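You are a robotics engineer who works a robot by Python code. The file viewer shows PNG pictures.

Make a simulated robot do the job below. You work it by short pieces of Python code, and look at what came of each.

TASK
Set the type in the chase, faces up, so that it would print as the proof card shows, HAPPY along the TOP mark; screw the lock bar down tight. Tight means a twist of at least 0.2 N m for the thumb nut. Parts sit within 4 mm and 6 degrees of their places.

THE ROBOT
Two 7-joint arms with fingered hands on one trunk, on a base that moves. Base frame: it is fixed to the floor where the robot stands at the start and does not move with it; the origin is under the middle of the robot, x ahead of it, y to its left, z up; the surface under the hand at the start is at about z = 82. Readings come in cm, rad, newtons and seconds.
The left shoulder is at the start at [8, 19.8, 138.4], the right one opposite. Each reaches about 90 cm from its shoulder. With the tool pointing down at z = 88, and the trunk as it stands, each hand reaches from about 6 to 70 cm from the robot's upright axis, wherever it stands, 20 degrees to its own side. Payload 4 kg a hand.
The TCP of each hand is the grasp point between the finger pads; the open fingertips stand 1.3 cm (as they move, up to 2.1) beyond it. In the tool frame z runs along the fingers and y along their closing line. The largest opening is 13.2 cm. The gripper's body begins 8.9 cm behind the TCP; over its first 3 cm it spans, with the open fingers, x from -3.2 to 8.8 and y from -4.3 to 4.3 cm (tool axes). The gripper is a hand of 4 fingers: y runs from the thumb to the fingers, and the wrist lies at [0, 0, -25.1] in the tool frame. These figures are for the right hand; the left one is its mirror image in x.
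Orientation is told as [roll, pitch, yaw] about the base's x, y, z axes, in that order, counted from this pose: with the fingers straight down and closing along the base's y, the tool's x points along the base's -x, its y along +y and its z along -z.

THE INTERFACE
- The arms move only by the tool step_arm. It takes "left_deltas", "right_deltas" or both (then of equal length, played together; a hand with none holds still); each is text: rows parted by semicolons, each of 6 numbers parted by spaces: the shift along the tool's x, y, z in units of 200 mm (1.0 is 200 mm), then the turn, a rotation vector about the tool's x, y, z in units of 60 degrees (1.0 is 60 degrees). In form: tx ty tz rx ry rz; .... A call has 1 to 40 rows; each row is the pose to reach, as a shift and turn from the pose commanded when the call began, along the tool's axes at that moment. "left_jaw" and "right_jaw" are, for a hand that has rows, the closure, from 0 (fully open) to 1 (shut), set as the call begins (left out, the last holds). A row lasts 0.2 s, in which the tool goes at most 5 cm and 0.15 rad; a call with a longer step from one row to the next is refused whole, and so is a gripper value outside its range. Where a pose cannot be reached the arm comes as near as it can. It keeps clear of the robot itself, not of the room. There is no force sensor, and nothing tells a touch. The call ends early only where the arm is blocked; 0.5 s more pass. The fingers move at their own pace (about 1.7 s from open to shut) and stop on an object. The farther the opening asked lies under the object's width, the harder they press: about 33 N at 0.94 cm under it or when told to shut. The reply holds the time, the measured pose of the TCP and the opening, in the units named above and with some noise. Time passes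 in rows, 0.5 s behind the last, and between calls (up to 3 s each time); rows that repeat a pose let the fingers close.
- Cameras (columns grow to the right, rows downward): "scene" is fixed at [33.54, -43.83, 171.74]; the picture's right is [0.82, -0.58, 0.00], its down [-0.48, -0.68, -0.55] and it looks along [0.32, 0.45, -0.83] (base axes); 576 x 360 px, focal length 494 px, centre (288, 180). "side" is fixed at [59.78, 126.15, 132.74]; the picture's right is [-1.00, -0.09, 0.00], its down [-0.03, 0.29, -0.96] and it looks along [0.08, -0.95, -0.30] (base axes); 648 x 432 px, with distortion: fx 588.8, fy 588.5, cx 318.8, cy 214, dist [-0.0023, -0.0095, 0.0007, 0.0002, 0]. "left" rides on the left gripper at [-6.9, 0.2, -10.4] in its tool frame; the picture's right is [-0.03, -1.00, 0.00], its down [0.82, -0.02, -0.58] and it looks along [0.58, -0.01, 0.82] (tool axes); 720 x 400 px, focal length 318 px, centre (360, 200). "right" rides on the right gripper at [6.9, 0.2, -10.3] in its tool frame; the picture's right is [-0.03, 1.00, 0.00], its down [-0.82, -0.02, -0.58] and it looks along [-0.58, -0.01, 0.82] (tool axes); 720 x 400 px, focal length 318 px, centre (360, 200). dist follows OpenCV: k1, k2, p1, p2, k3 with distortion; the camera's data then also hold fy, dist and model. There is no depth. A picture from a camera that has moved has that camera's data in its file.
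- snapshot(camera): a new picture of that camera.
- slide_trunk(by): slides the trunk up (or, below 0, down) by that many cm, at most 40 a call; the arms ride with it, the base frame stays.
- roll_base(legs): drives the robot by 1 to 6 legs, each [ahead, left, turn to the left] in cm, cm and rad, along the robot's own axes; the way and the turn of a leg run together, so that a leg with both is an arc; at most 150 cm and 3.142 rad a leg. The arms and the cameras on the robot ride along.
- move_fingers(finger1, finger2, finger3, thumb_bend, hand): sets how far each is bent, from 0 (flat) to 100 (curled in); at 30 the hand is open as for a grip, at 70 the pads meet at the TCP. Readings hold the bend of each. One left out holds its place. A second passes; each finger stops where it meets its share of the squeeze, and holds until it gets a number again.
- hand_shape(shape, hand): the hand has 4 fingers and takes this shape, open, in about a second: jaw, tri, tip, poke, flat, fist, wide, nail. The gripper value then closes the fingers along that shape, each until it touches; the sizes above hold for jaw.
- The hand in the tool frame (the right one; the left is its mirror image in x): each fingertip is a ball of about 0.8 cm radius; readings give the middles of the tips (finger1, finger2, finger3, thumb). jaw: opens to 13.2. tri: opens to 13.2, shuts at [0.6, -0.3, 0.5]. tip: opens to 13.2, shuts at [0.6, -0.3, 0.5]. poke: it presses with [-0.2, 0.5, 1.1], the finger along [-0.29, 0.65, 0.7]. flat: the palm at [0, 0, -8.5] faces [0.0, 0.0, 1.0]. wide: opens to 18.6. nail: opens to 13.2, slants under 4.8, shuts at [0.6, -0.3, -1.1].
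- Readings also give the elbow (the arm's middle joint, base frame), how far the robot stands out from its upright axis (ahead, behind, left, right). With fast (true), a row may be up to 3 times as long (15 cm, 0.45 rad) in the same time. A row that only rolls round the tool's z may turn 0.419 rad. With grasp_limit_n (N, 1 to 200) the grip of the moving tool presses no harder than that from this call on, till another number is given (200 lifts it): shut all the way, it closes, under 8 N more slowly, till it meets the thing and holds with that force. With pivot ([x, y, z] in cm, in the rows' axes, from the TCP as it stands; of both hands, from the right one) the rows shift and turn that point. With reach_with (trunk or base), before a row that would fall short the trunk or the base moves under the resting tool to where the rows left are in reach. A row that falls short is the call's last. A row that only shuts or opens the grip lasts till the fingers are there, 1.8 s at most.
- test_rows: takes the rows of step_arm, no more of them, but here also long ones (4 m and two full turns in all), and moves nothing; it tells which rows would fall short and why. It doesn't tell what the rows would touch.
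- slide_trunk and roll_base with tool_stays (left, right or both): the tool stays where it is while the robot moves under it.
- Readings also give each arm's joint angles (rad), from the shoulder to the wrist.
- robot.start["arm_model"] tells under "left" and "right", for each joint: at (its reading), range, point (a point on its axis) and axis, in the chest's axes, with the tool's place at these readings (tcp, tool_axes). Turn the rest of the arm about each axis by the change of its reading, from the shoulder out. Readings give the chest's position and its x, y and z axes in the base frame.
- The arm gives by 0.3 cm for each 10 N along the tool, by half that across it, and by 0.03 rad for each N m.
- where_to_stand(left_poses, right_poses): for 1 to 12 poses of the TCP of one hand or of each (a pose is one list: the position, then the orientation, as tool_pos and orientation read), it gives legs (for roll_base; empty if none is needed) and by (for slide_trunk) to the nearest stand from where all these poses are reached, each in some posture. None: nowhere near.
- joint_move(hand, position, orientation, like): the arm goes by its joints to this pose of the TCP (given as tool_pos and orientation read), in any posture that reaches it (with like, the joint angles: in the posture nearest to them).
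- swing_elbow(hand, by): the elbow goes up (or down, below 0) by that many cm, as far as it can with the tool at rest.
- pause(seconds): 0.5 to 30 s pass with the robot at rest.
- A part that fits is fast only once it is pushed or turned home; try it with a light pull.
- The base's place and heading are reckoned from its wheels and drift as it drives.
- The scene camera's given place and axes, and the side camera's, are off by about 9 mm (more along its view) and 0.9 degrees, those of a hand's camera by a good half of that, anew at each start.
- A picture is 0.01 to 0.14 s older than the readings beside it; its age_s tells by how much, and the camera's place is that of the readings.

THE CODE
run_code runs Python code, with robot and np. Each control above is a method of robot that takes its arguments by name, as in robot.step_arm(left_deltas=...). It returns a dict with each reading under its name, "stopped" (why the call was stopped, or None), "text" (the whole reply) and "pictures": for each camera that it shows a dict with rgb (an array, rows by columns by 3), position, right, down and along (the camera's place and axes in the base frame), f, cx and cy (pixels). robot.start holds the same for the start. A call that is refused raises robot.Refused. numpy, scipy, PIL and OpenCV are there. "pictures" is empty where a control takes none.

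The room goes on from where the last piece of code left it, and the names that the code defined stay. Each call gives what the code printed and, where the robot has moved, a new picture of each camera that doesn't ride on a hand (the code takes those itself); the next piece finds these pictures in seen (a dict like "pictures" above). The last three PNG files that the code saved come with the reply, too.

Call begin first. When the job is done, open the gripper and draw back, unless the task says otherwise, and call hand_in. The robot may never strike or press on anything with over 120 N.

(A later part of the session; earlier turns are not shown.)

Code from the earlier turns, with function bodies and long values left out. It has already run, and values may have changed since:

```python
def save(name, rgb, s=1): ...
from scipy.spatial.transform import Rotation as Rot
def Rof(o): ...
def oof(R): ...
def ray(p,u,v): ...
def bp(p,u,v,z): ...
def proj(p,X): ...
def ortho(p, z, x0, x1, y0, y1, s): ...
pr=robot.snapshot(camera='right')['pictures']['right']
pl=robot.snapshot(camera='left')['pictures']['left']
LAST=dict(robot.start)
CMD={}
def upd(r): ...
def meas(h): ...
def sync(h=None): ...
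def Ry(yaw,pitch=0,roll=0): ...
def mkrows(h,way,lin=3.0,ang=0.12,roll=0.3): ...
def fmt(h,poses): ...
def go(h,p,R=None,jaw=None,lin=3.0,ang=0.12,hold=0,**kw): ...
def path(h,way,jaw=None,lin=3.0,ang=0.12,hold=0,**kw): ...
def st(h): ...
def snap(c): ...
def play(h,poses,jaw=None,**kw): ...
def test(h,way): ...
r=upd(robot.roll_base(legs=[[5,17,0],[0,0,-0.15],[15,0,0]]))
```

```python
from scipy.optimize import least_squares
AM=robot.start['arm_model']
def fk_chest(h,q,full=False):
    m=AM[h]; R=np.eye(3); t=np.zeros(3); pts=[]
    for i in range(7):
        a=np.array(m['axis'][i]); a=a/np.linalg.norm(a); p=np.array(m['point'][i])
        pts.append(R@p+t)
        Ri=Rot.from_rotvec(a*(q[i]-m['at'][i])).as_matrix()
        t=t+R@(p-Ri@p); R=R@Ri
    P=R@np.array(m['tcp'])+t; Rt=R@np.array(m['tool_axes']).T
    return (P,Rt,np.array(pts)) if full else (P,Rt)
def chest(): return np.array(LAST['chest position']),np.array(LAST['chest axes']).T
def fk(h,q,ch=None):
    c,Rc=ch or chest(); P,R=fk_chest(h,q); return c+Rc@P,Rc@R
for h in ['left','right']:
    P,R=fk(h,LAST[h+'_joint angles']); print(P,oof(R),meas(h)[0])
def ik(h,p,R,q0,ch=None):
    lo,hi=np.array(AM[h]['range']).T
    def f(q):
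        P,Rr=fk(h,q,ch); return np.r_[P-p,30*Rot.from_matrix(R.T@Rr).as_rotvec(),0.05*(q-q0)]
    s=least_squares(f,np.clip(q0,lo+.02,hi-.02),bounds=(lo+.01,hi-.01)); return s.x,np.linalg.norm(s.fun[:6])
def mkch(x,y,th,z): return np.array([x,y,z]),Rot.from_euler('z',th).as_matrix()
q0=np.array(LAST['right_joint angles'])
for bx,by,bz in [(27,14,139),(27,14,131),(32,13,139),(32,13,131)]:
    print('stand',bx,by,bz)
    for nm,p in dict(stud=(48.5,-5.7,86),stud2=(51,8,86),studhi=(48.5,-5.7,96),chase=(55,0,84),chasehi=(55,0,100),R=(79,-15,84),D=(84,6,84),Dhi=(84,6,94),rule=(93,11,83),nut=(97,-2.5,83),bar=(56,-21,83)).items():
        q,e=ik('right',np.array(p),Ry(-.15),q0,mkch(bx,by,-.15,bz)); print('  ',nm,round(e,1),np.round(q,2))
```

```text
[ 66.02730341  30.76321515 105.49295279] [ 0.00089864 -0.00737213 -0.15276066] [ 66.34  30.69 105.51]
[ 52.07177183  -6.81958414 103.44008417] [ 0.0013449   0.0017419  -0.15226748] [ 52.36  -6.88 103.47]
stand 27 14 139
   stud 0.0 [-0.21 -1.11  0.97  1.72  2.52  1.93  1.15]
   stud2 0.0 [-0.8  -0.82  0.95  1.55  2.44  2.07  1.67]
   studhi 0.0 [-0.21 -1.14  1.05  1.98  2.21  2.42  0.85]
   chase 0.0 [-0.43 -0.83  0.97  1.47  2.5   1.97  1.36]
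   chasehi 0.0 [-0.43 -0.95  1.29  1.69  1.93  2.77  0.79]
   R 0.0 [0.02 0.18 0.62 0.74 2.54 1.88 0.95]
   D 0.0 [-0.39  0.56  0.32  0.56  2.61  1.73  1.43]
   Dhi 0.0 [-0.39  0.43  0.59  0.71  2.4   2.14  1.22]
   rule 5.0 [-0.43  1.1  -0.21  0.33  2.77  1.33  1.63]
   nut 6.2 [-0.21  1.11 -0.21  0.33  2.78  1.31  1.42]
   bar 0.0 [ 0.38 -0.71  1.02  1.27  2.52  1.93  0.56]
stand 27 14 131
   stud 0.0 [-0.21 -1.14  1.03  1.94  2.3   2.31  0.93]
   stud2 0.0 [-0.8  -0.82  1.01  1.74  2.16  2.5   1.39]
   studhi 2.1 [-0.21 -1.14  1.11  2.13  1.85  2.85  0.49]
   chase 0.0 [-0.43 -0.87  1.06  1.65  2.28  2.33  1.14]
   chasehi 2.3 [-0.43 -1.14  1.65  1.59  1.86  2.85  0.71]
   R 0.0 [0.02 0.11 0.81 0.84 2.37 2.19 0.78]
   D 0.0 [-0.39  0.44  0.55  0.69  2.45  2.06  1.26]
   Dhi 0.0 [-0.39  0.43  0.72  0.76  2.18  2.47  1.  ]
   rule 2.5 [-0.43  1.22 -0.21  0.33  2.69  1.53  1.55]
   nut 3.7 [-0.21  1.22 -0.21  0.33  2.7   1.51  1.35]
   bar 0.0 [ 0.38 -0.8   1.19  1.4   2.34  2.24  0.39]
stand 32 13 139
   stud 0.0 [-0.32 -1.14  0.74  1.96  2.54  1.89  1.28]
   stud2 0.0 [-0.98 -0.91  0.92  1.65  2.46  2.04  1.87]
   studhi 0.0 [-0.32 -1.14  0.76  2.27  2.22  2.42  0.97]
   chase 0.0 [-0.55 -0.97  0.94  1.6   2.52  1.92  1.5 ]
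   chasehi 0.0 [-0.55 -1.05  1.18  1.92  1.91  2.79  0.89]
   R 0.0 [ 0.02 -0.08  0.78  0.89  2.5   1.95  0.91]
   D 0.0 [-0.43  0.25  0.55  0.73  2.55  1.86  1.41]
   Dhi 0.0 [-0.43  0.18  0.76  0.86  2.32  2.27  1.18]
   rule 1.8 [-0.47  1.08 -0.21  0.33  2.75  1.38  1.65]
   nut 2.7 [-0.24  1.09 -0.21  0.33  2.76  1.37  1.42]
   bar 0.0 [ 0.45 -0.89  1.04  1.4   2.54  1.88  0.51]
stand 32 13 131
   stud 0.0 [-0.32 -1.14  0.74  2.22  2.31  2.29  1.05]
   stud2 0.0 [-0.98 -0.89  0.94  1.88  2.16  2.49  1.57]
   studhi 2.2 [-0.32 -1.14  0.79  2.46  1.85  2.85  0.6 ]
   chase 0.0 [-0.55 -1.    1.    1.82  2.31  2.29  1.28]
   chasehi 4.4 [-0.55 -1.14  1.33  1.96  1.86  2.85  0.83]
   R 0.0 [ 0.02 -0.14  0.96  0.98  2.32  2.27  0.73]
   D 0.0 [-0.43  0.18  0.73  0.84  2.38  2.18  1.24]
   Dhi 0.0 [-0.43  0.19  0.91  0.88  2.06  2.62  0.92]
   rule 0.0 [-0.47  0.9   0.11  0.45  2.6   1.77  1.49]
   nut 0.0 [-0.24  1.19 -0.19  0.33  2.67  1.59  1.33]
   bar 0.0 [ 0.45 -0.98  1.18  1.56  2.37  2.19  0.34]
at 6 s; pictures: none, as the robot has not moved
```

```python
r=upd(robot.roll_base(legs=[[12.5,0,0]])); sync(); print(r['text'])
ims=[]
for shp in ['tip','nail']:
    r=upd(robot.hand_shape(shape=shp,hand='right')); print(shp,r['right_fingertips'],r['right_bend'],r['right_width'])
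    for j in [0.6,0.7,0.78,0.85,0.92,1.0]:
        r=go('right',CMD['right'][0],jaw=j); print(j,r['right_fingertips'],r['right_bend'],r['right_width'])
        if j==0.85: 
            ims.append(snap('right')['rgb']); s=snap('side')['rgb']; save(shp+'_side.png',s[60:260,280:440],5)
save('right.png',np.vstack(ims),1.6)
```

```text
t: 8.3
left_tool_pos: [78.68, 28.79, 105.51]
left_orientation: [-0.002, -0.005, -0.154]
left_width: 13.19
left_shape: jaw
left_bend: [30.0, 30.0, 30.0, 30.0]
left_fingertips: [[-1.76, 7.41, 0.48], [1.81, 7.46, 0.52], [1.81, -7.33, 0.58], [-1.85, -7.36, 0.49]]
left_joint angles: [0.087, -0.602, 1.604, 1.07, 1.302, -2.866, 2.784]
left_elbow: [49.87, 30.69, 119.5]
right_tool_pos: [64.82, -8.79, 103.32]
right_orientation: [-0.001, 0.004, -0.154]
right_width: 13.18
right_shape: jaw
right_bend: [30.0, 30.0, 30.0, 30.0]
right_fingertips: [[1.8, 7.4, 0.49], [-1.8, 7.38, 0.45], [-1.79, -7.41, 0.5], [1.78, -7.38, 0.45]]
right_joint angles: [-0.12, -0.981, 1.583, 1.44, 1.911, 2.793, 0.461]
right_elbow: [35.81, -7.74, 117.8]
trunk travel left (down, up): [-80.1, 3.9]
robot x, y, heading: [32.32, 12.78, -0.155]
stands out: [52.8, 27.5, 31.1, 27.5]
chest position: [32.69, 12.74, 139.08]
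chest axes: [[0.9883, -0.1524, -0.0028], [0.1524, 0.9883, -0.0001], [0.0028, -0.0003, 1.0]]
tip [[1.8, 7.4, 0.49], [-1.8, 7.38, 0.45], [-1.79, -7.41, 0.5], [1.78, -7.38, 0.45]] [30.0, 30.0, 30.0, 30.0] 13.18
0.6 [[1.77, 3.38, 0.48], [-1.71, 3.33, 0.46], [-1.9, -3.43, 0.48], [1.83, -3.47, 0.48]] [54.0, 54.0, 54.0, 54.0] 5.27
0.7 [[1.75, 2.81, 0.47], [-1.84, 2.82, 0.55], [-1.83, -2.84, 0.5], [1.81, -2.7, 0.49]] [58.0, 58.0, 58.0, 58.0] 3.97
0.78 [[1.75, 1.56, 0.36], [-1.8, 1.57, 0.39], [-1.83, -1.58, 0.4], [1.88, -1.87, 0.41]] [65.0, 65.0, 65.0, 62.0] 2.57
0.85 [[1.81, 1.55, 0.46], [-1.73, 1.46, 0.47], [-1.81, -1.53, 0.54], [1.79, -1.7, 0.44]] [66.0, 66.0, 66.0, 64.0] 1.76
0.92 [[1.78, 1.03, 0.38], [-1.8, 1.08, 0.55], [-1.83, -1.09, 0.4], [1.79, -1.25, 0.47]] [69.0, 69.0, 69.0, 67.0] 0.9
1.0 [[1.79, 0.54, 0.51], [-1.82, 0.49, 0.42], [-1.8, -0.48, 0.41], [1.88, -0.54, 0.49]] [71.0, 71.0, 71.0, 70.0] 0.0
nail [[1.83, 7.09, 0.76], [-1.78, 6.94, 0.78], [-1.84, -7.07, 0.79], [1.76, -7.02, 0.65]] [32.0, 32.0, 32.0, 32.0] 12.44
0.6 [[1.75, 3.16, -0.77], [-1.84, 3.25, -0.85], [-1.77, -3.19, -0.75], [1.84, -3.29, -0.75]] [58.0, 58.0, 58.0, 40.0] 5.2
0.7 [[1.77, 2.82, -1.09], [-1.79, 2.87, -1.16], [-1.83, -2.8, -1.06], [1.73, -2.79, -1.1]] [62.0, 62.0, 62.0, 47.0] 4.04
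0.78 [[1.75, 2.14, -1.16], [-1.76, 2.18, -1.05], [-1.78, -2.05, -1.08], [1.73, -2.15, -1.14]] [67.0, 67.0, 67.0, 51.0] 2.56
0.85 [[1.81, 1.66, -1.08], [-1.77, 1.68, -1.08], [-1.78, -1.64, -1.14], [1.84, -1.68, -1.07]] [71.0, 71.0, 71.0, 54.0] 1.77
0.92 [[1.81, 1.26, -1.2], [-1.79, 1.19, -1.21], [-1.77, -1.3, -1.24], [1.75, -1.35, -1.13]] [73.0, 73.0, 73.0, 56.0] 0.98
1.0 [[1.89, 0.52, -1.03], [-1.76, 0.59, -1.06], [-1.78, -0.64, -1.09], [1.79, -0.62, -1.21]] [76.0, 75.0, 75.0, 86.0] 0.0
at 24 s; pictures: scene, side, tip_side.png, nail_side.png, right.png
```

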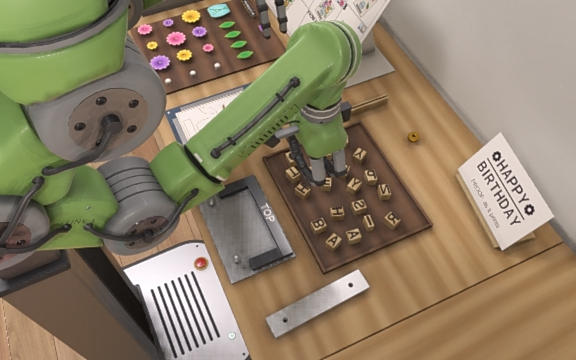

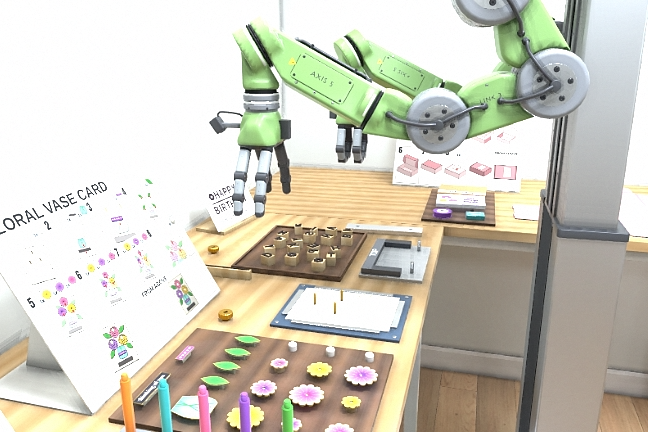

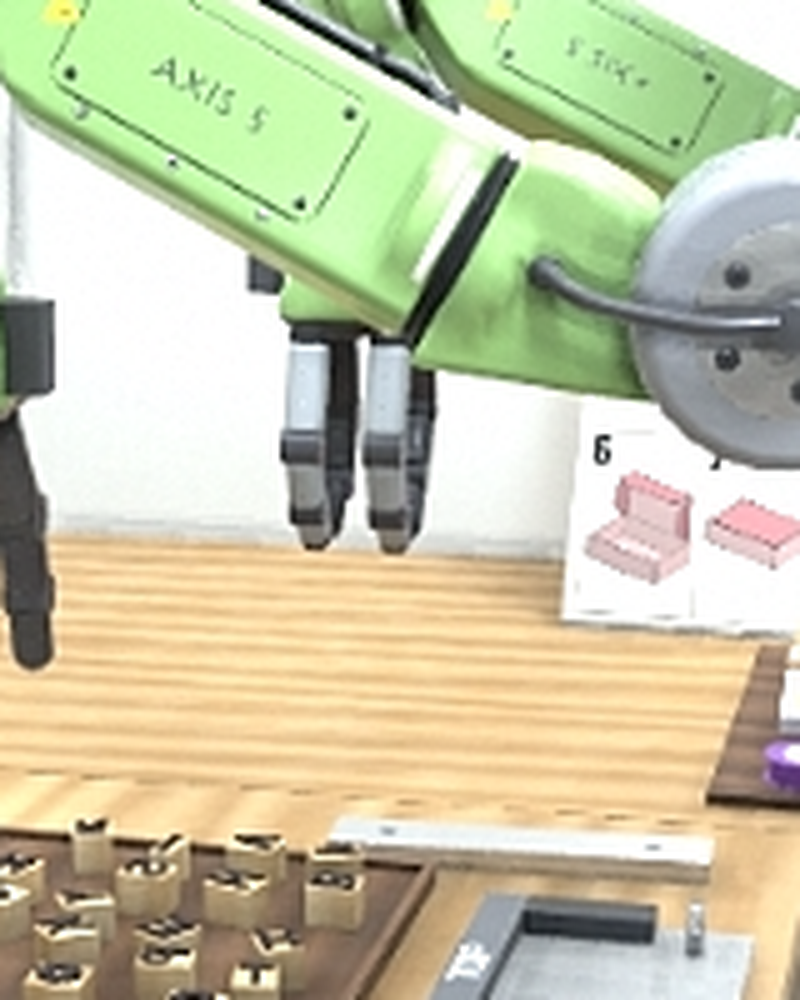

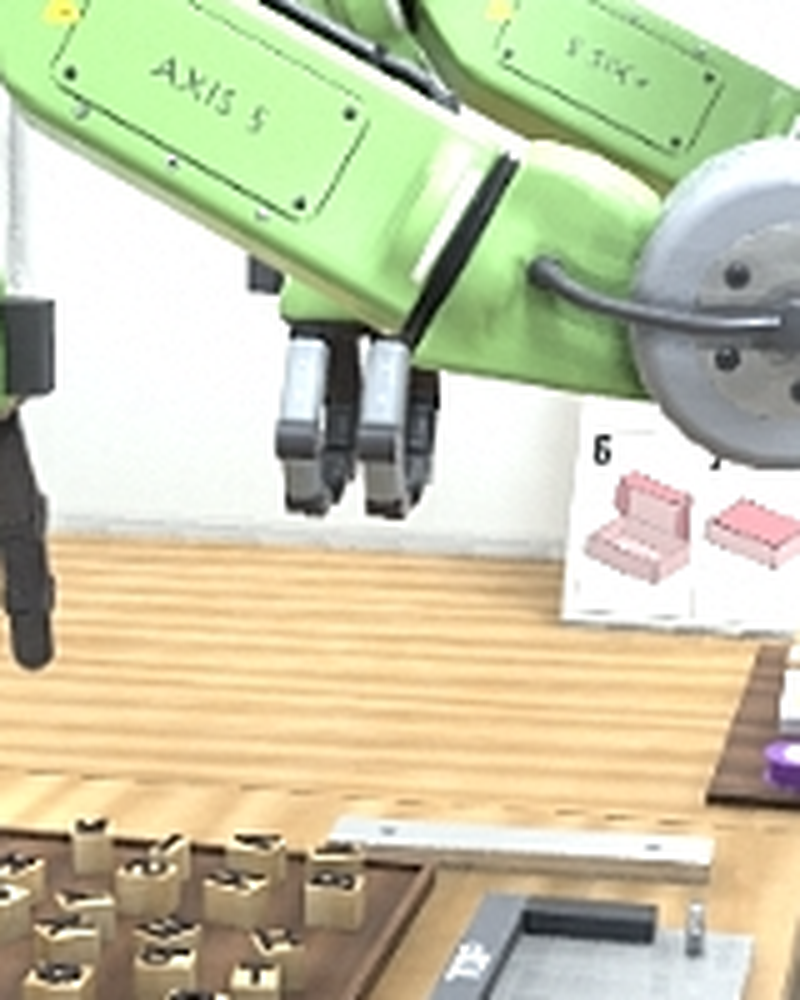

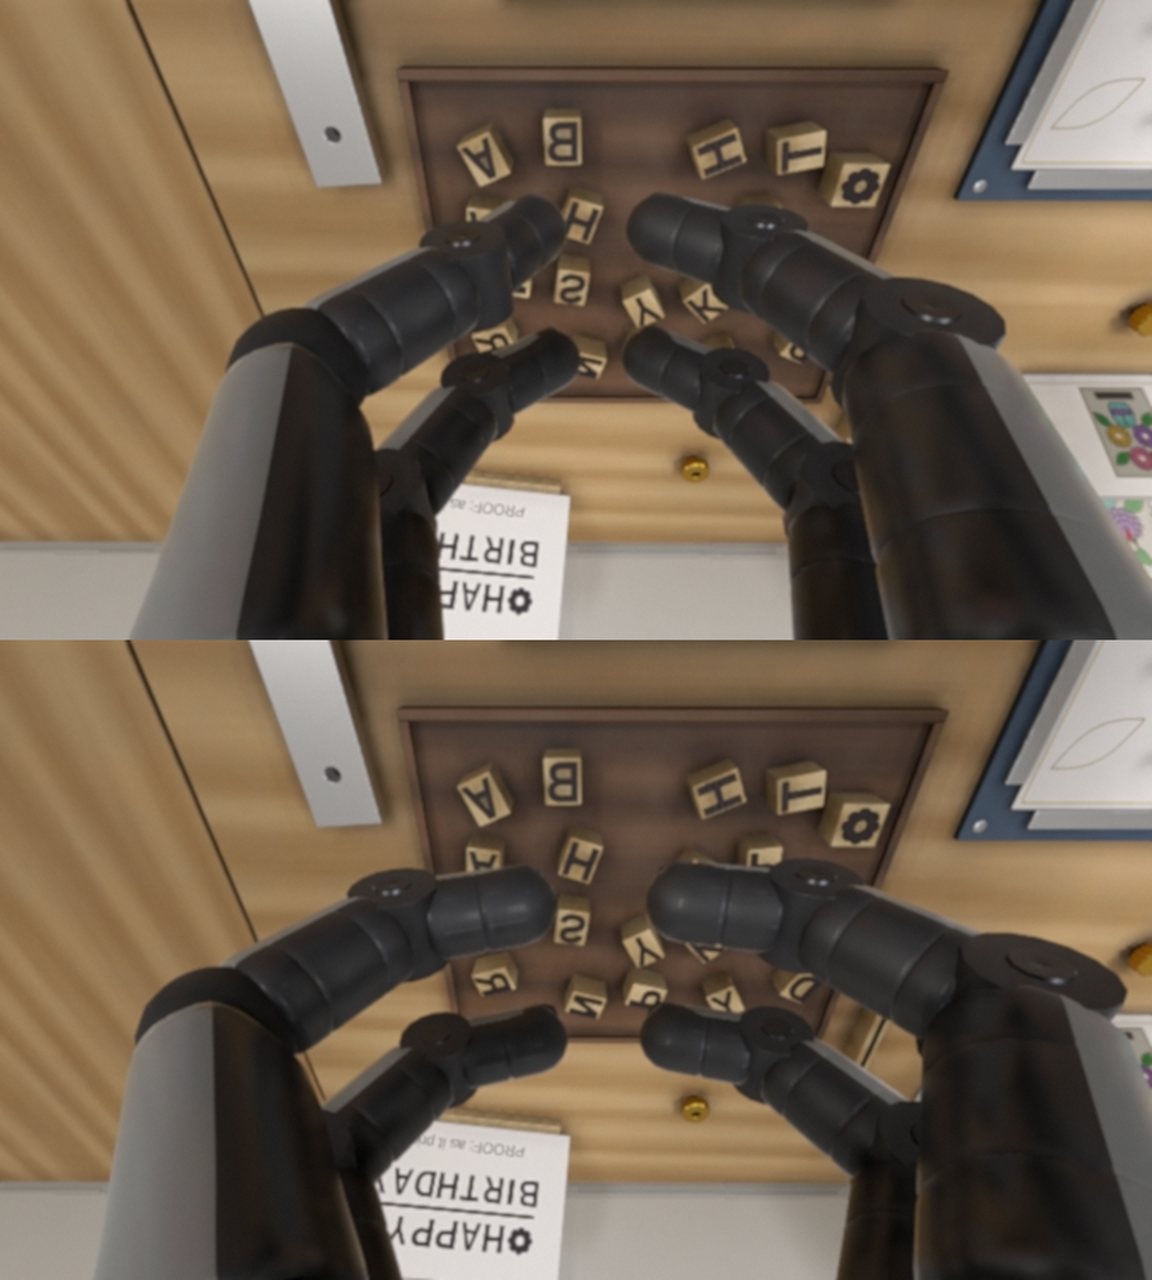

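```python
r=upd(robot.hand_shape(shape='jaw',hand='right'))
ims=[]
for b in [0,10,20,30,45,60,70,80,90,100]:
    r=upd(robot.move_fingers(finger1=b,thumb_bend=b,hand='right')); 
    r=upd(robot.pause(seconds=0.5))
    print(b,r['right_fingertips'],r['right_bend'],r['right_width'],r['right_shape'])
    if b in (0,10,60,80,100): ims.append(snap('right')['rgb'])
ims.append(ims[0]*0)
save('right.png',np.vstack([np.hstack(ims[i:i+2]) for i in (0,2,4)]),1)
```

```text
0 [[1.82, 9.96, -0.97], [-1.83, 7.38, 0.43], [-1.8, -7.29, 0.52], [1.78, -9.9, -0.96]] [2.0, 30.0, 30.0, 11.0] 18.42 fingers
10 [[1.77, 9.84, -0.82], [-1.83, 7.38, 0.43], [-1.8, -7.29, 0.52], [1.77, -9.51, -0.64]] [5.0, 30.0, 30.0, 11.0] 17.69 fingers
20 [[1.77, 8.39, 0.0], [-1.83, 7.38, 0.43], [-1.8, -7.29, 0.52], [1.71, -8.41, 0.04]] [20.0, 30.0, 30.0, 19.0] 15.34 fingers
30 [[1.85, 7.42, 0.57], [-1.83, 7.38, 0.43], [-1.8, -7.29, 0.52], [1.77, -7.33, 0.45]] [30.0, 30.0, 30.0, 29.0] 13.28 fingers
45 [[1.74, 4.86, 0.49], [-1.83, 7.38, 0.43], [-1.8, -7.29, 0.52], [1.78, -4.79, 0.5]] [45.0, 30.0, 30.0, 42.0] 8.16 fingers
60 [[1.75, 2.39, 0.44], [-1.83, 7.38, 0.43], [-1.8, -7.29, 0.52], [1.79, -2.55, 0.49]] [60.0, 30.0, 30.0, 59.0] 3.39 fingers
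70 [[1.76, 0.78, 0.53], [-1.83, 7.38, 0.43], [-1.8, -7.29, 0.52], [1.76, -0.81, 0.52]] [70.0, 30.0, 30.0, 70.0] 0.11 fingers
80 [[1.85, 0.92, 0.19], [-1.83, 7.38, 0.43], [-1.8, -7.29, 0.52], [1.83, -0.16, 0.08]] [71.0, 30.0, 30.0, 71.0] 0.0 fingers
90 [[1.81, 1.51, 0.27], [-1.83, 7.38, 0.43], [-1.8, -7.29, 0.52], [1.8, 0.84, -0.67]] [66.0, 30.0, 30.0, 77.0] 0.0 fingers
100 [[1.74, 1.15, -0.42], [-1.83, 7.38, 0.43], [-1.8, -7.29, 0.52], [1.79, 2.3, -2.76]] [71.0, 30.0, 30.0, 91.0] 1.18 fingers
at 40 s; pictures: scene, side, right.png
```

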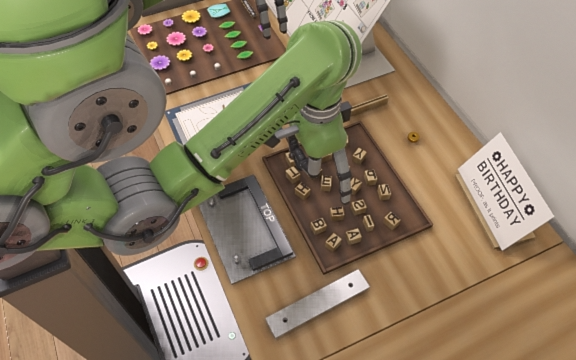

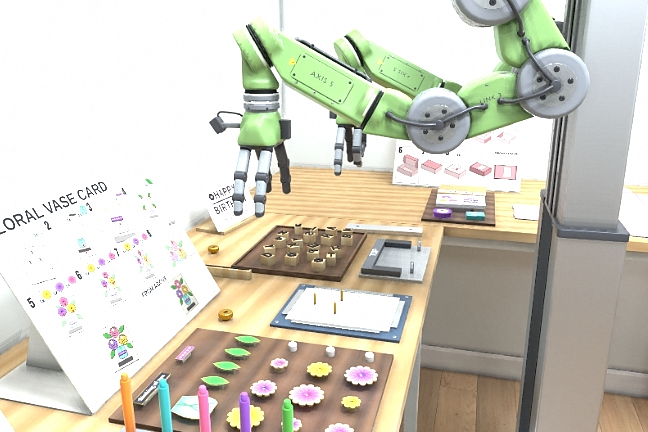

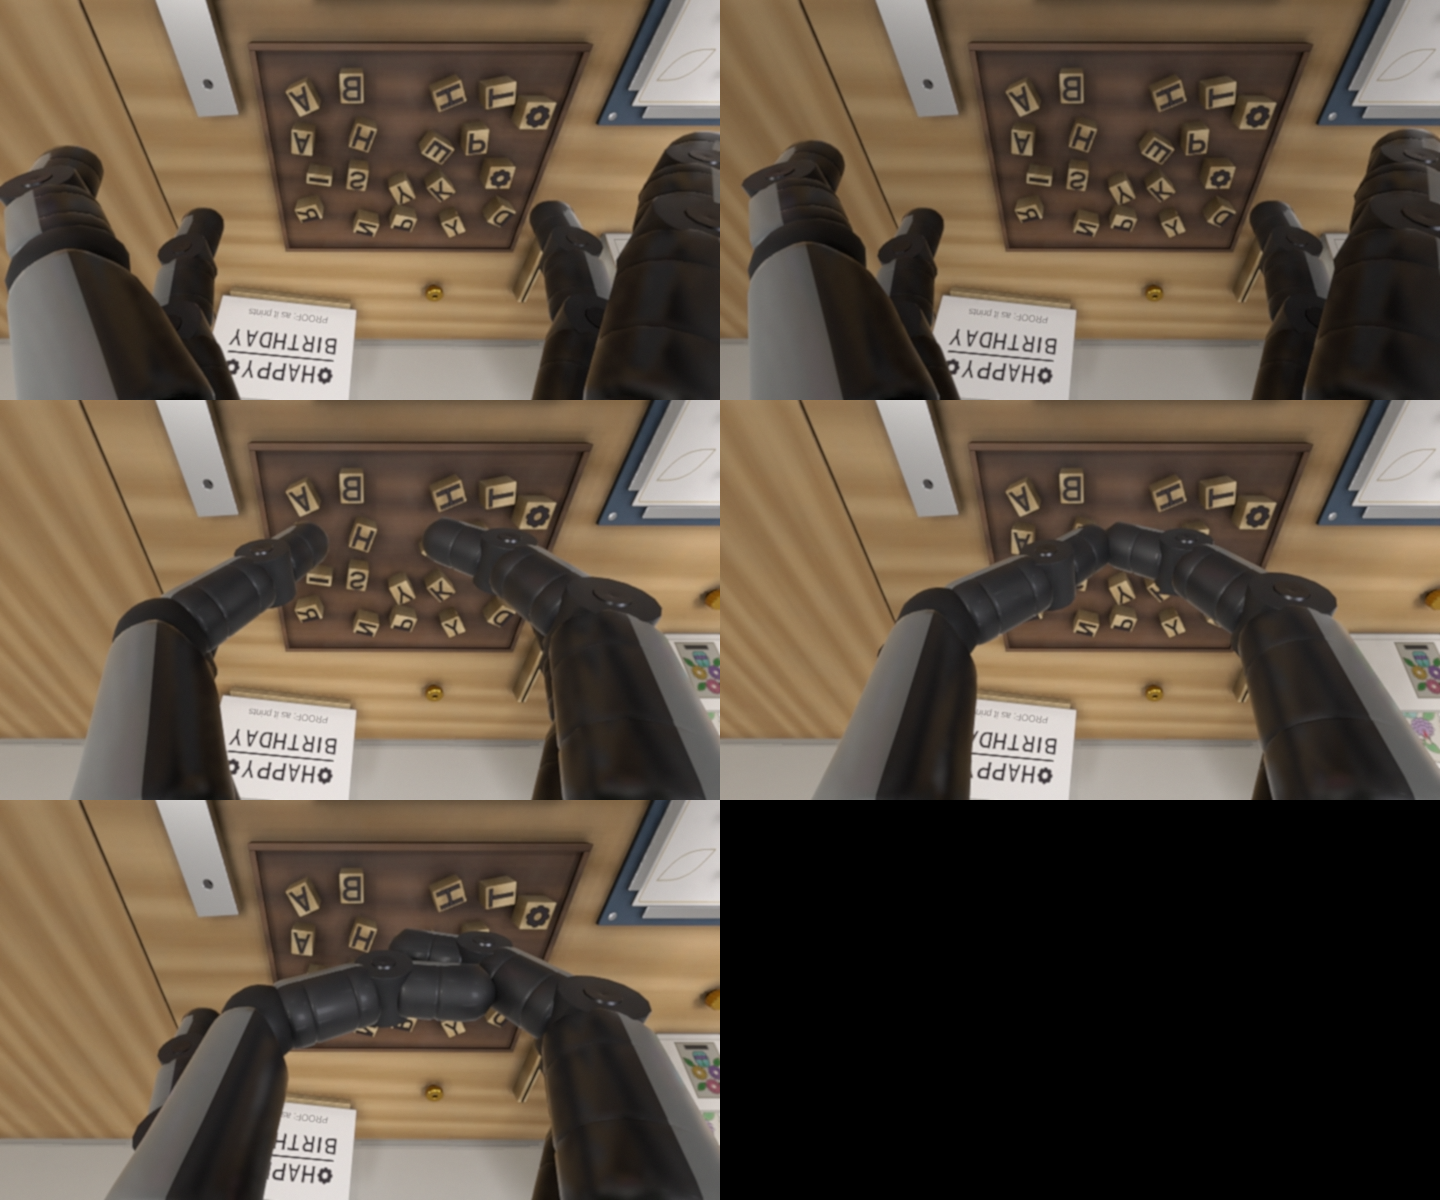

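```python
r=upd(robot.hand_shape(shape='jaw',hand='right'))
r=upd(robot.move_fingers(finger1=0,finger2=0,finger3=0,thumb_bend=0,hand='right')); print(r['right_fingertips'])
print(test('left',[([68,42,103],Ry(-.15))]))
go('left',[68,42,103],Ry(-.15)); st('left')
def Rt(yaw,tilt=0.):  # tilt about the tool's y; >0 lowers the -x pair (finger2/3) and raises the camera of the right hand
    return Ry(yaw)@Rot.from_rotvec([0,tilt,0]).as_matrix()
print(Rt(0,.3)@np.array([1.8,0,.5]),Rt(0,.3)@np.array([-.58,0,.82]))
VIEWS=[]
def view(c='right',tag=''):
    p=snap(c); p=dict(p); p['tag']=tag; p['cam']=c; p['tool']=meas(c) if c in('left','right') else None
    VIEWS.append(p); return p
TH=-0.155
way=[([70,-4,95],Rt(TH)),([72,-4,95],Rt(TH+.8)),([74,-6,95],Rt(TH+1.57)),([76,-4,95],Rt(TH+2.3,.2)),([78,-4,95],Rt(TH+3.14,.3))]
print(test('right',way))
```

```text
[[1.76, 10.37, -1.26], [-1.76, 10.33, -1.29], [-1.8, -10.24, -1.31], [1.79, -9.84, -1.0]]
left hand would fall short: row 1 (row 1: the arm would meet the robot's body; short by 14.9 cm and 0.0 rad; no clear posture reaches the last pose from here; it does with the base -10.0 cm ahead and 0.0 to the left; it does with the tool turned by [0.157, -0.209, 0.0] rad about the base axes; with reach_with the robot looks for a place from which the rows are in reach)
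left fingertips at the last pose, as now bent (base frame): [[70.9, 49.0, 102.5], [67.3, 49.6, 102.5], [65.1, 34.9, 102.5], [68.7, 34.4, 102.5]]
STOPPED None [('left hand out of reach, approached as far as the arm can', "row 1 (row 1: the arm would meet the robot's body; short by 0.6 cm and 0.0 rad)")]
Traceback (most recent call last):
  File "code9", line 5, in <module>
    go('left',[68,42,103],Ry(-.15)); st('left')
    ~~^^^^^^^^^^^^^^^^^^^^^^^^^^^^^
  File "code4", line 44, in go
    return play(h,poses,jaw,**kw)
  File "code5", line 15, in play
    print('STOPPED',r['stopped'],bad); sync(h); raise RuntimeError('stopped: '+str(r['stopped'])+str(bad))
                                                ^^^^^^^^^^^^^^^^^^^^^^^^^^^^^^^^^^^^^^^^^^^^^^^^^^^^^^^^^^
RuntimeError: stopped: None[('left hand out of reach, approached as far as the arm can', "row 1 (row 1: the arm would meet the robot's body; short by 0.6 cm and 0.0 rad)")]
at 43 s; pictures: scene, side
```

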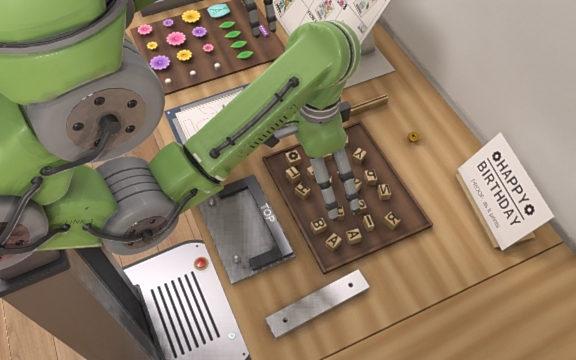

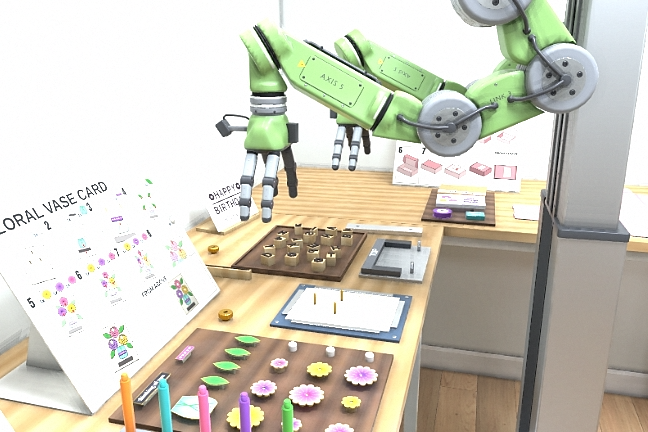

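```python
st('left')
def Rt(yaw,tilt=0.):  # tilt about the tool's y
    return Ry(yaw)@Rot.from_rotvec([0,tilt,0]).as_matrix()
print(Rt(0,.3)@np.array([1.8,0,.5]),Rt(0,.3)@np.array([-.58,0,.82]))
VIEWS=[]
def view(c='right',tag=''):
    p=snap(c); p=dict(p); p['tag']=tag; p['cam']=c; p['tool']=meas(c) if c in('left','right') else None
    VIEWS.append(p); return p
TH=-0.155
print(test('left',[([77,30,100],Rt(TH,-.2)),([70,42,101],Rt(TH,-.2))]))
print(test('left',[([77,30,100],Rt(TH,.2)),([70,42,101],Rt(TH,.2))]))
way=[([70,-4,95],Rt(TH)),([72,-4,95],Rt(TH+.8)),([74,-6,95],Rt(TH+1.57)),([76,-4,95],Rt(TH+2.3,.2)),([78,-4,95],Rt(TH+3.0,.3))]
print(test('right',way))
```

```text
left pos [77.12, 30.5, 105.14] ori [-0.002, -0.01, -0.154] w 13.19 cmd [ 77.12  30.5  105.14] [-0.002 -0.01  -0.154] q [0.138, -0.675, 1.607, 1.138, 1.304, -2.866, 2.737] elbow [48.41, 30.76, 118.98] t 43.1
[-1.86736578  0.          0.05426813] [ 0.31176859  0.         -0.95477764]
every row is in reach
left fingertips at the last pose, as now bent (base frame): [[73.1, 49.0, 101.0], [69.6, 49.6, 100.2], [67.3, 34.9, 100.2], [70.8, 34.4, 100.9]]
left hand would fall short: row 2 (row 2: joint 3, 6 at its end (1 is at the shoulder); short by 5.8 cm and 0.0 rad; no clear posture reaches the last pose from here; it does with the base -7.1 cm ahead and 7.1 to the left; it does with the tool turned by [0.506, -0.087, -0.105] rad about the base axes; with reach_with the robot looks for a place from which the rows are in reach)
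left fingertips at the last pose, as now bent (base frame): [[72.9, 49.1, 100.2], [69.4, 49.6, 101.0], [67.1, 35.0, 100.9], [70.6, 34.4, 100.2]]
every row is in reach
right fingertips at the last pose, as now bent (base frame): [[76.0, -14.4, 97.0], [72.8, -13.3, 95.9], [78.8, 6.5, 96.0], [82.0, 5.0, 96.7]]
at 43 s; pictures: scene, side
```

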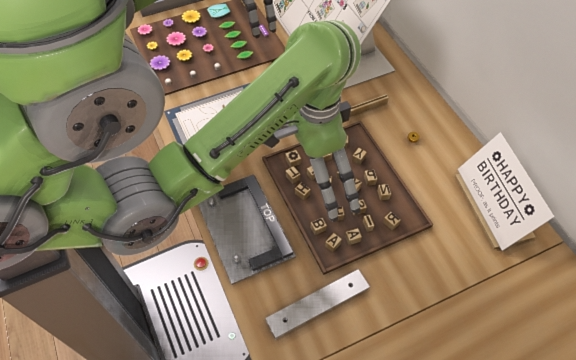

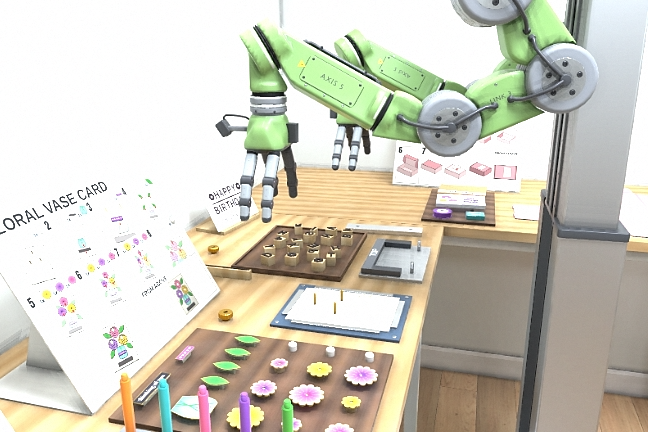

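```python
path('left',[([77,30,100],Rt(TH,-.2)),([70,42,101],Rt(TH,-.2))]); st('left')
view('right','v0')
for p,R in way:
    go('right',p,R,hold=2); st('right'); view('right','tray')
def sheet(ps,name,cols=2,s=1):
    ims=[p['rgb'] if isinstance(p,dict) else p for p in ps]
    while len(ims)%cols: ims.append(ims[0]*0)
    save(name,np.vstack([np.hstack(ims[i:i+cols]) for i in range(0,len(ims),cols)]),s)
sheet(VIEWS,'views.png',2,1.2)
```

```text
STOPPED stopped in row 3 (left hand): the arm was blocked (arm near the robot's body); the commanded pose is now the measured one []
Traceback (most recent call last):
  File "code11", line 2, in <module>
    path('left',[([77,30,100],Rt(TH,-.2)),([70,42,101],Rt(TH,-.2))]); st('left')
    ~~~~^^^^^^^^^^^^^^^^^^^^^^^^^^^^^^^^^^^^^^^^^^^^^^^^^^^^^^^^^^^^
  File "code4", line 47, in path
    return play(h,poses,jaw,**kw)
  File "code5", line 15, in play
    print('STOPPED',r['stopped'],bad); sync(h); raise RuntimeError('stopped: '+str(r['stopped'])+str(bad))
                                                ^^^^^^^^^^^^^^^^^^^^^^^^^^^^^^^^^^^^^^^^^^^^^^^^^^^^^^^^^^
RuntimeError: stopped: stopped in row 3 (left hand): the arm was blocked (arm near the robot's body); the commanded pose is now the measured one[]
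at 44 s; pictures: scene, side
```

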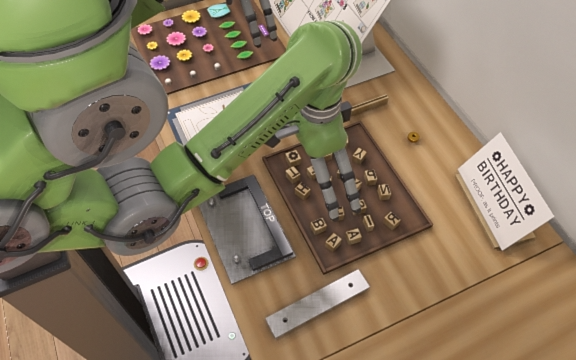

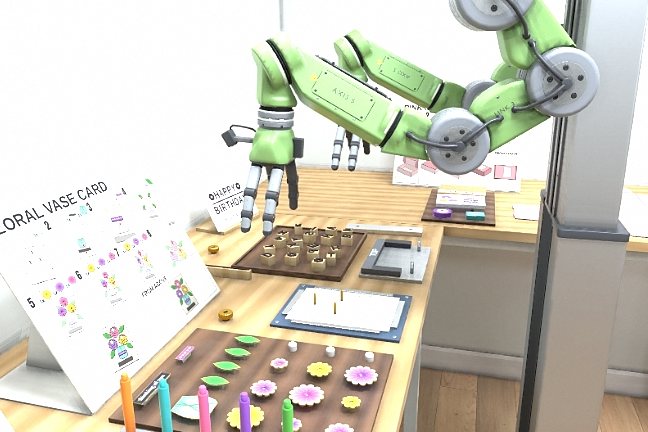

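```python
st('left')
w=[([82,31,101],Rt(TH,-.05)),([82,38,102],Rt(TH,-.05))]
t=test('left',w); print(t)
if t.startswith('every'): path('left',w,lin=1.5); st('left')
view('right','v0')
for p,R in way:
    go('right',p,R,hold=2); st('right'); view('right','tray')
def sheet(ps,name,cols=2,s=1):
    ims=[p['rgb'] if isinstance(p,dict) else p for p in ps]
    while len(ims)%cols: ims.append(ims[0]*0)
    save(name,np.vstack([np.hstack(ims[i:i+cols]) for i in range(0,len(ims),cols)]),s)
sheet(VIEWS,'views.png',2,1.2)
```

```text
left pos [77.07, 30.27, 103.09] ori [0.002, -0.076, -0.153] w 13.19 cmd [ 77.07  30.27 103.09] [ 0.002 -0.076 -0.153] q [0.134, -0.7, 1.484, 1.309, 1.162, -2.705, 2.594] elbow [46.77, 30.91, 116.25] t 44.0
every row is in reach
left fingertips at the last pose, as now bent (base frame): [[85.1, 45.0, 101.6], [81.5, 45.6, 101.4], [79.2, 31.0, 101.4], [82.8, 30.4, 101.6]]
left pos [82.02, 38.06, 101.96] ori [-0.003, -0.056, -0.152] w 13.19 cmd [ 82.  38. 102.] [ 0.    -0.05  -0.155] q [0.342, -0.433, 1.407, 1.035, 1.052, -2.559, 2.269] elbow [51.73, 32.69, 117.16] t 46.3
right pos [69.88, -4.08, 95.36] ori [-0.002, -0.004, -0.153] w 18.72 cmd [70. -4. 95.] [ 0.     0.    -0.155] q [-0.274, -0.63, 1.244, 1.309, 2.169, 2.482, 0.874] elbow [39.94, -7.52, 113.36] t 47.8
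right pos [71.9, -4.03, 95.34] ori [-0.004, 0.0, 0.646] w 18.72 cmd [72. -4. 95.] [0.    0.    0.645] q [-0.269, -0.606, 1.344, 1.136, 2.241, 2.382, 0.143] elbow [41.26, -7.5, 114.67] t 49.7
right pos [73.88, -6.0, 95.22] ori [0.0, -0.004, 1.419] w 18.72 cmd [74. -6. 95.] [0.    0.    1.415] q [-0.202, -0.572, 1.438, 0.958, 2.306, 2.299, -0.635] elbow [43.28, -7.61, 116.52] t 51.6
right pos [75.96, -3.92, 95.27] ori [-0.002, 0.199, 2.143] w 18.72 cmd [76. -4. 95.] [0.    0.2   2.145] q [-0.377, -0.581, 1.47, 0.908, 2.217, 2.131, -1.119] elbow [42.91, -6.55, 116.49] t 53.7
right pos [77.91, -3.93, 95.23] ori [-0.007, 0.302, 2.844] w 18.72 cmd [78. -4. 95.] [0.    0.3   2.845] q [-0.33, -0.707, 1.475, 1.026, 2.429, 1.841, -1.689] elbow [40.41, -7.25, 116.23] t 55.5
at 56 s; pictures: scene, side, views.png
```

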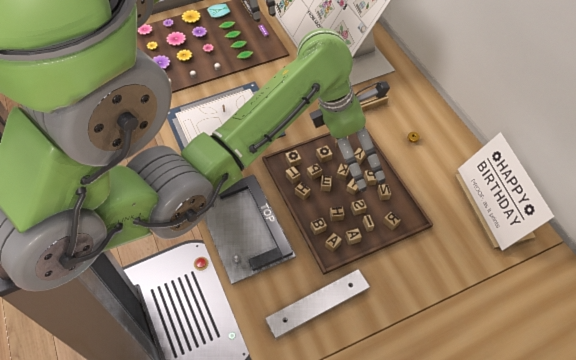

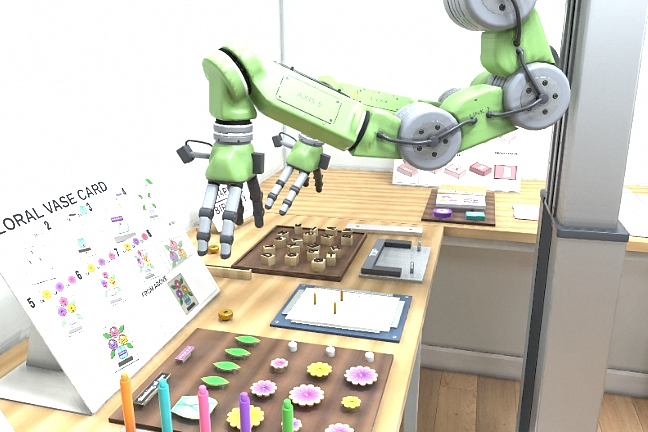

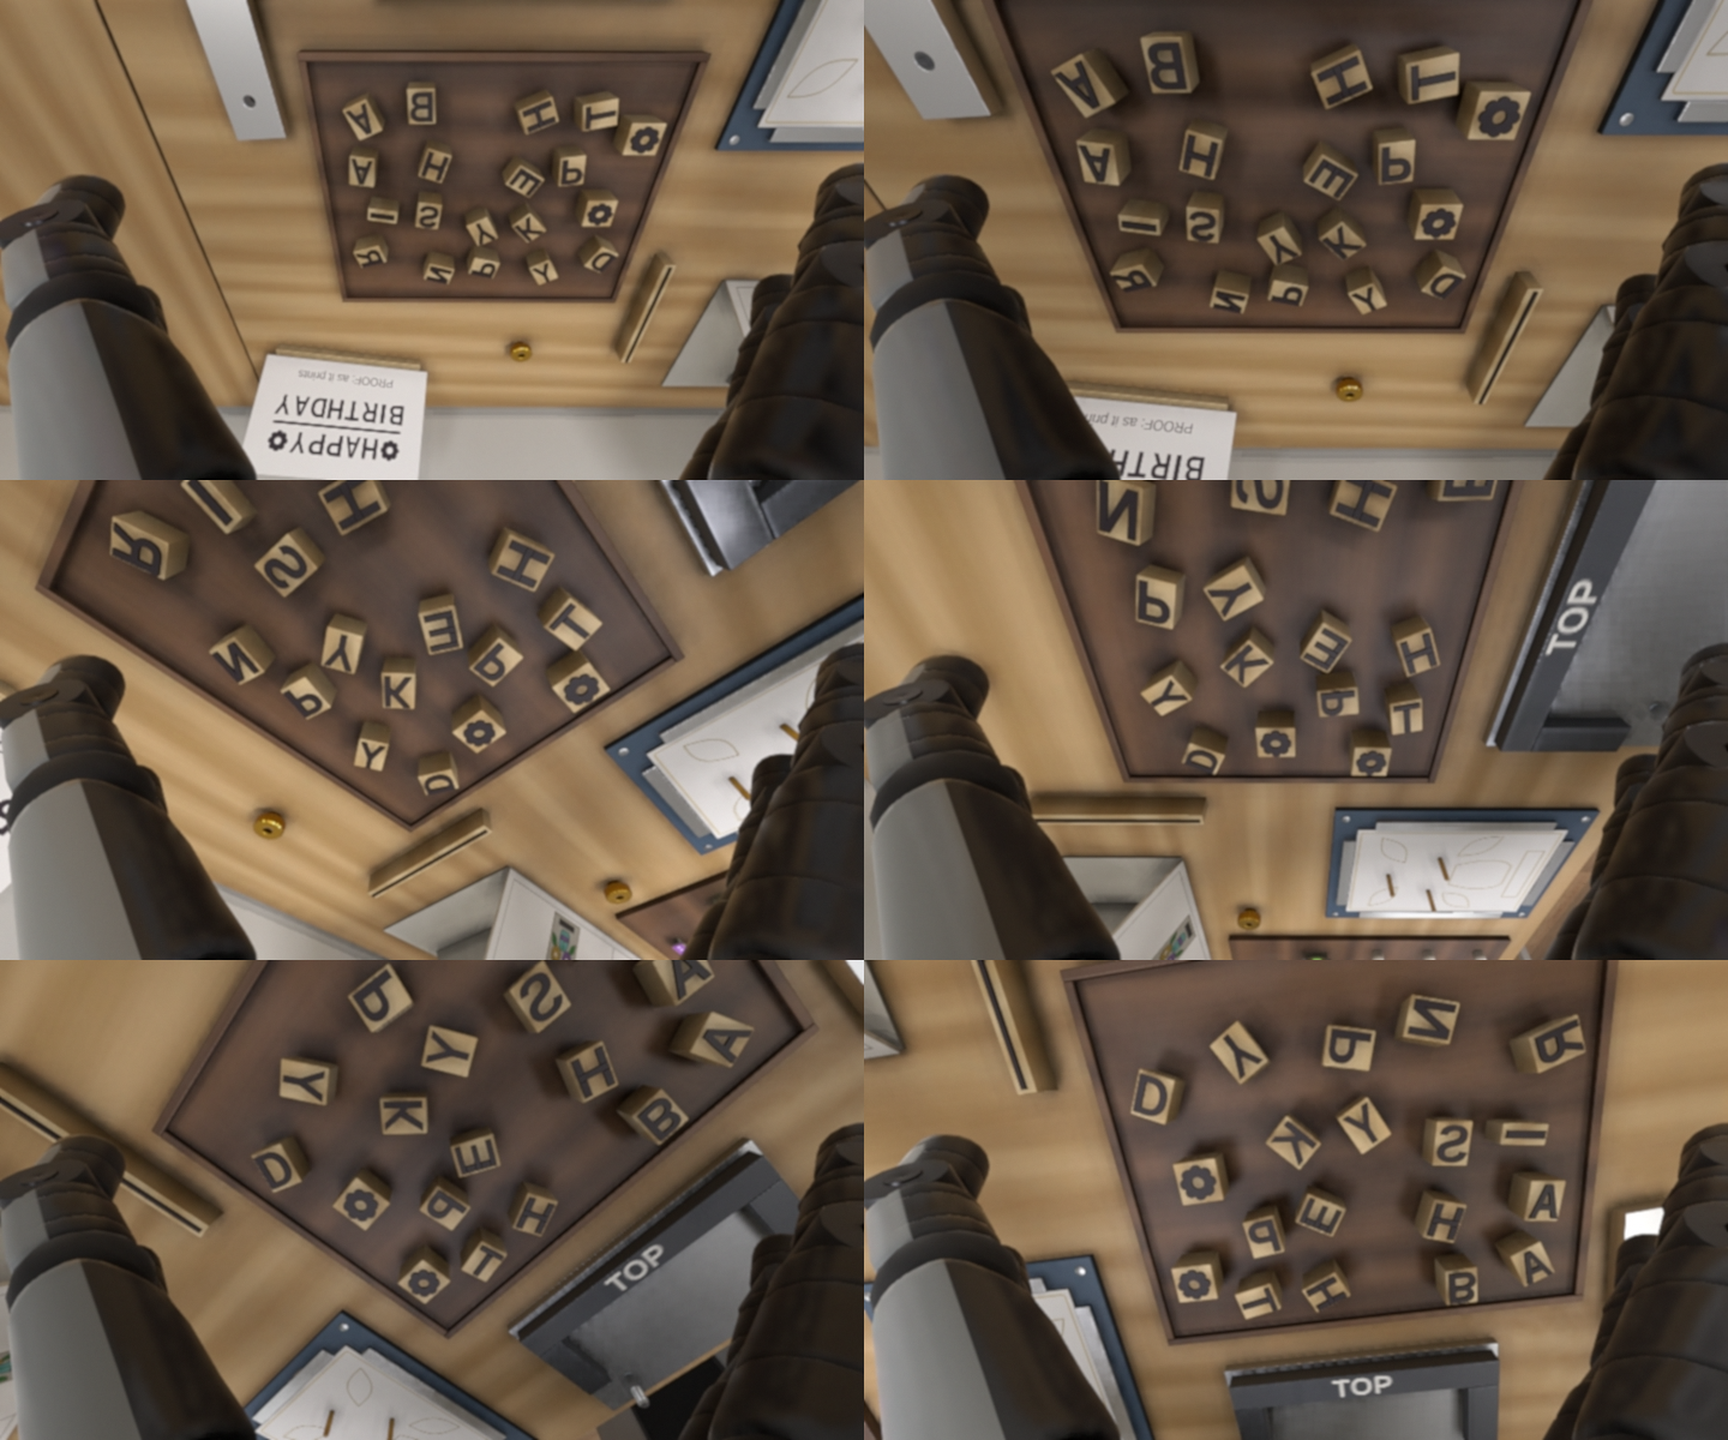

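```python
way=[([74,-10,90.5],Rt(TH+3.0,.45)),([76,3,90.5],Rt(TH+2.6,.45)),([62,0,92],Rt(TH+3.0,.45)),([55,0,91],Rt(TH+3.0,.3)),([55,1,93],Rt(TH+1.57,.3)),([54,-3,90],Rt(TH+1.57,0)),([56,0,92],Rt(TH+.6,.1)),([55,0,91],Rt(TH,0))]
print(test('right',way))
n0=len(VIEWS)
for p,R in way:
    go('right',p,R,hold=2); st('right'); view('right','c')
sheet(VIEWS[n0:],'views.png',2,1.2)
```

```text
every row is in reach
right fingertips at the last pose, as now bent (base frame): [[54.7, 10.5, 92.4], [58.2, 9.9, 92.5], [55.1, -10.5, 92.4], [51.6, -9.5, 92.1]]
right pos [73.73, -9.92, 90.65] ori [-0.004, 0.452, 2.848] w 18.72 cmd [ 74.  -10.   90.5] [0.    0.45  2.845] q [-0.19, -0.97, 1.318, 1.325, 2.569, 1.477, -1.649] elbow [32.57, -7.97, 114.19] t 56.7
right pos [75.97, 3.02, 90.74] ori [-0.002, 0.452, 2.442] w 18.72 cmd [76.   3.  90.5] [0.    0.45  2.445] q [-0.691, -0.572, 1.264, 1.023, 2.11, 1.888, -0.965] elbow [40.82, -5.63, 112.76] t 58.8
right pos [62.04, -0.07, 92.23] ori [-0.005, 0.456, 2.843] w 18.72 cmd [62.  0. 92.] [0.    0.45  2.845] q [-0.819, -1.176, 1.119, 1.813, 2.213, 1.792, -1.183] elbow [27.16, -15.77, 112.92] t 60.5
right pos [54.83, 0.03, 91.21] ori [-0.002, 0.303, 2.843] w 18.72 cmd [55.  0. 91.] [0.    0.3   2.845] q [-0.922, -1.18, 0.932, 2.019, 2.227, 1.976, -1.185] elbow [25.81, -19.25, 112.25] t 61.6
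right pos [54.93, 1.1, 93.32] ori [-0.002, 0.3, 1.41] w 18.72 cmd [55.  1. 93.] [0.    0.3   1.415] q [-0.869, -1.019, 1.337, 1.525, 1.62, 2.868, -0.506] elbow [33.05, -11.59, 112.72] t 64.5
right pos [53.99, -3.08, 90.2] ori [-0.005, -0.007, 1.416] w 18.72 cmd [54. -3. 90.] [0.    0.    1.415] q [-0.435, -0.906, 0.716, 2.098, 2.206, 2.442, -0.503] elbow [24.91, -11.59, 108.79] t 65.6
right pos [55.97, -0.11, 92.13] ori [0.002, 0.1, 0.443] w 18.72 cmd [56.  0. 92.] [0.    0.1   0.445] q [-0.557, -0.822, 0.922, 1.843, 1.909, 2.791, 0.3] elbow [30.94, -10.57, 109.56] t 67.9
right pos [54.96, 0.02, 91.18] ori [0.001, -0.003, -0.156] w 18.72 cmd [55.  0. 91.] [ 0.     0.    -0.155] q [-0.574, -0.74, 0.585, 2.121, 2.101, 2.571, 1.108] elbow [27.86, -12.29, 107.77] t 69.8
at 70 s; pictures: scene, side, views.png
```

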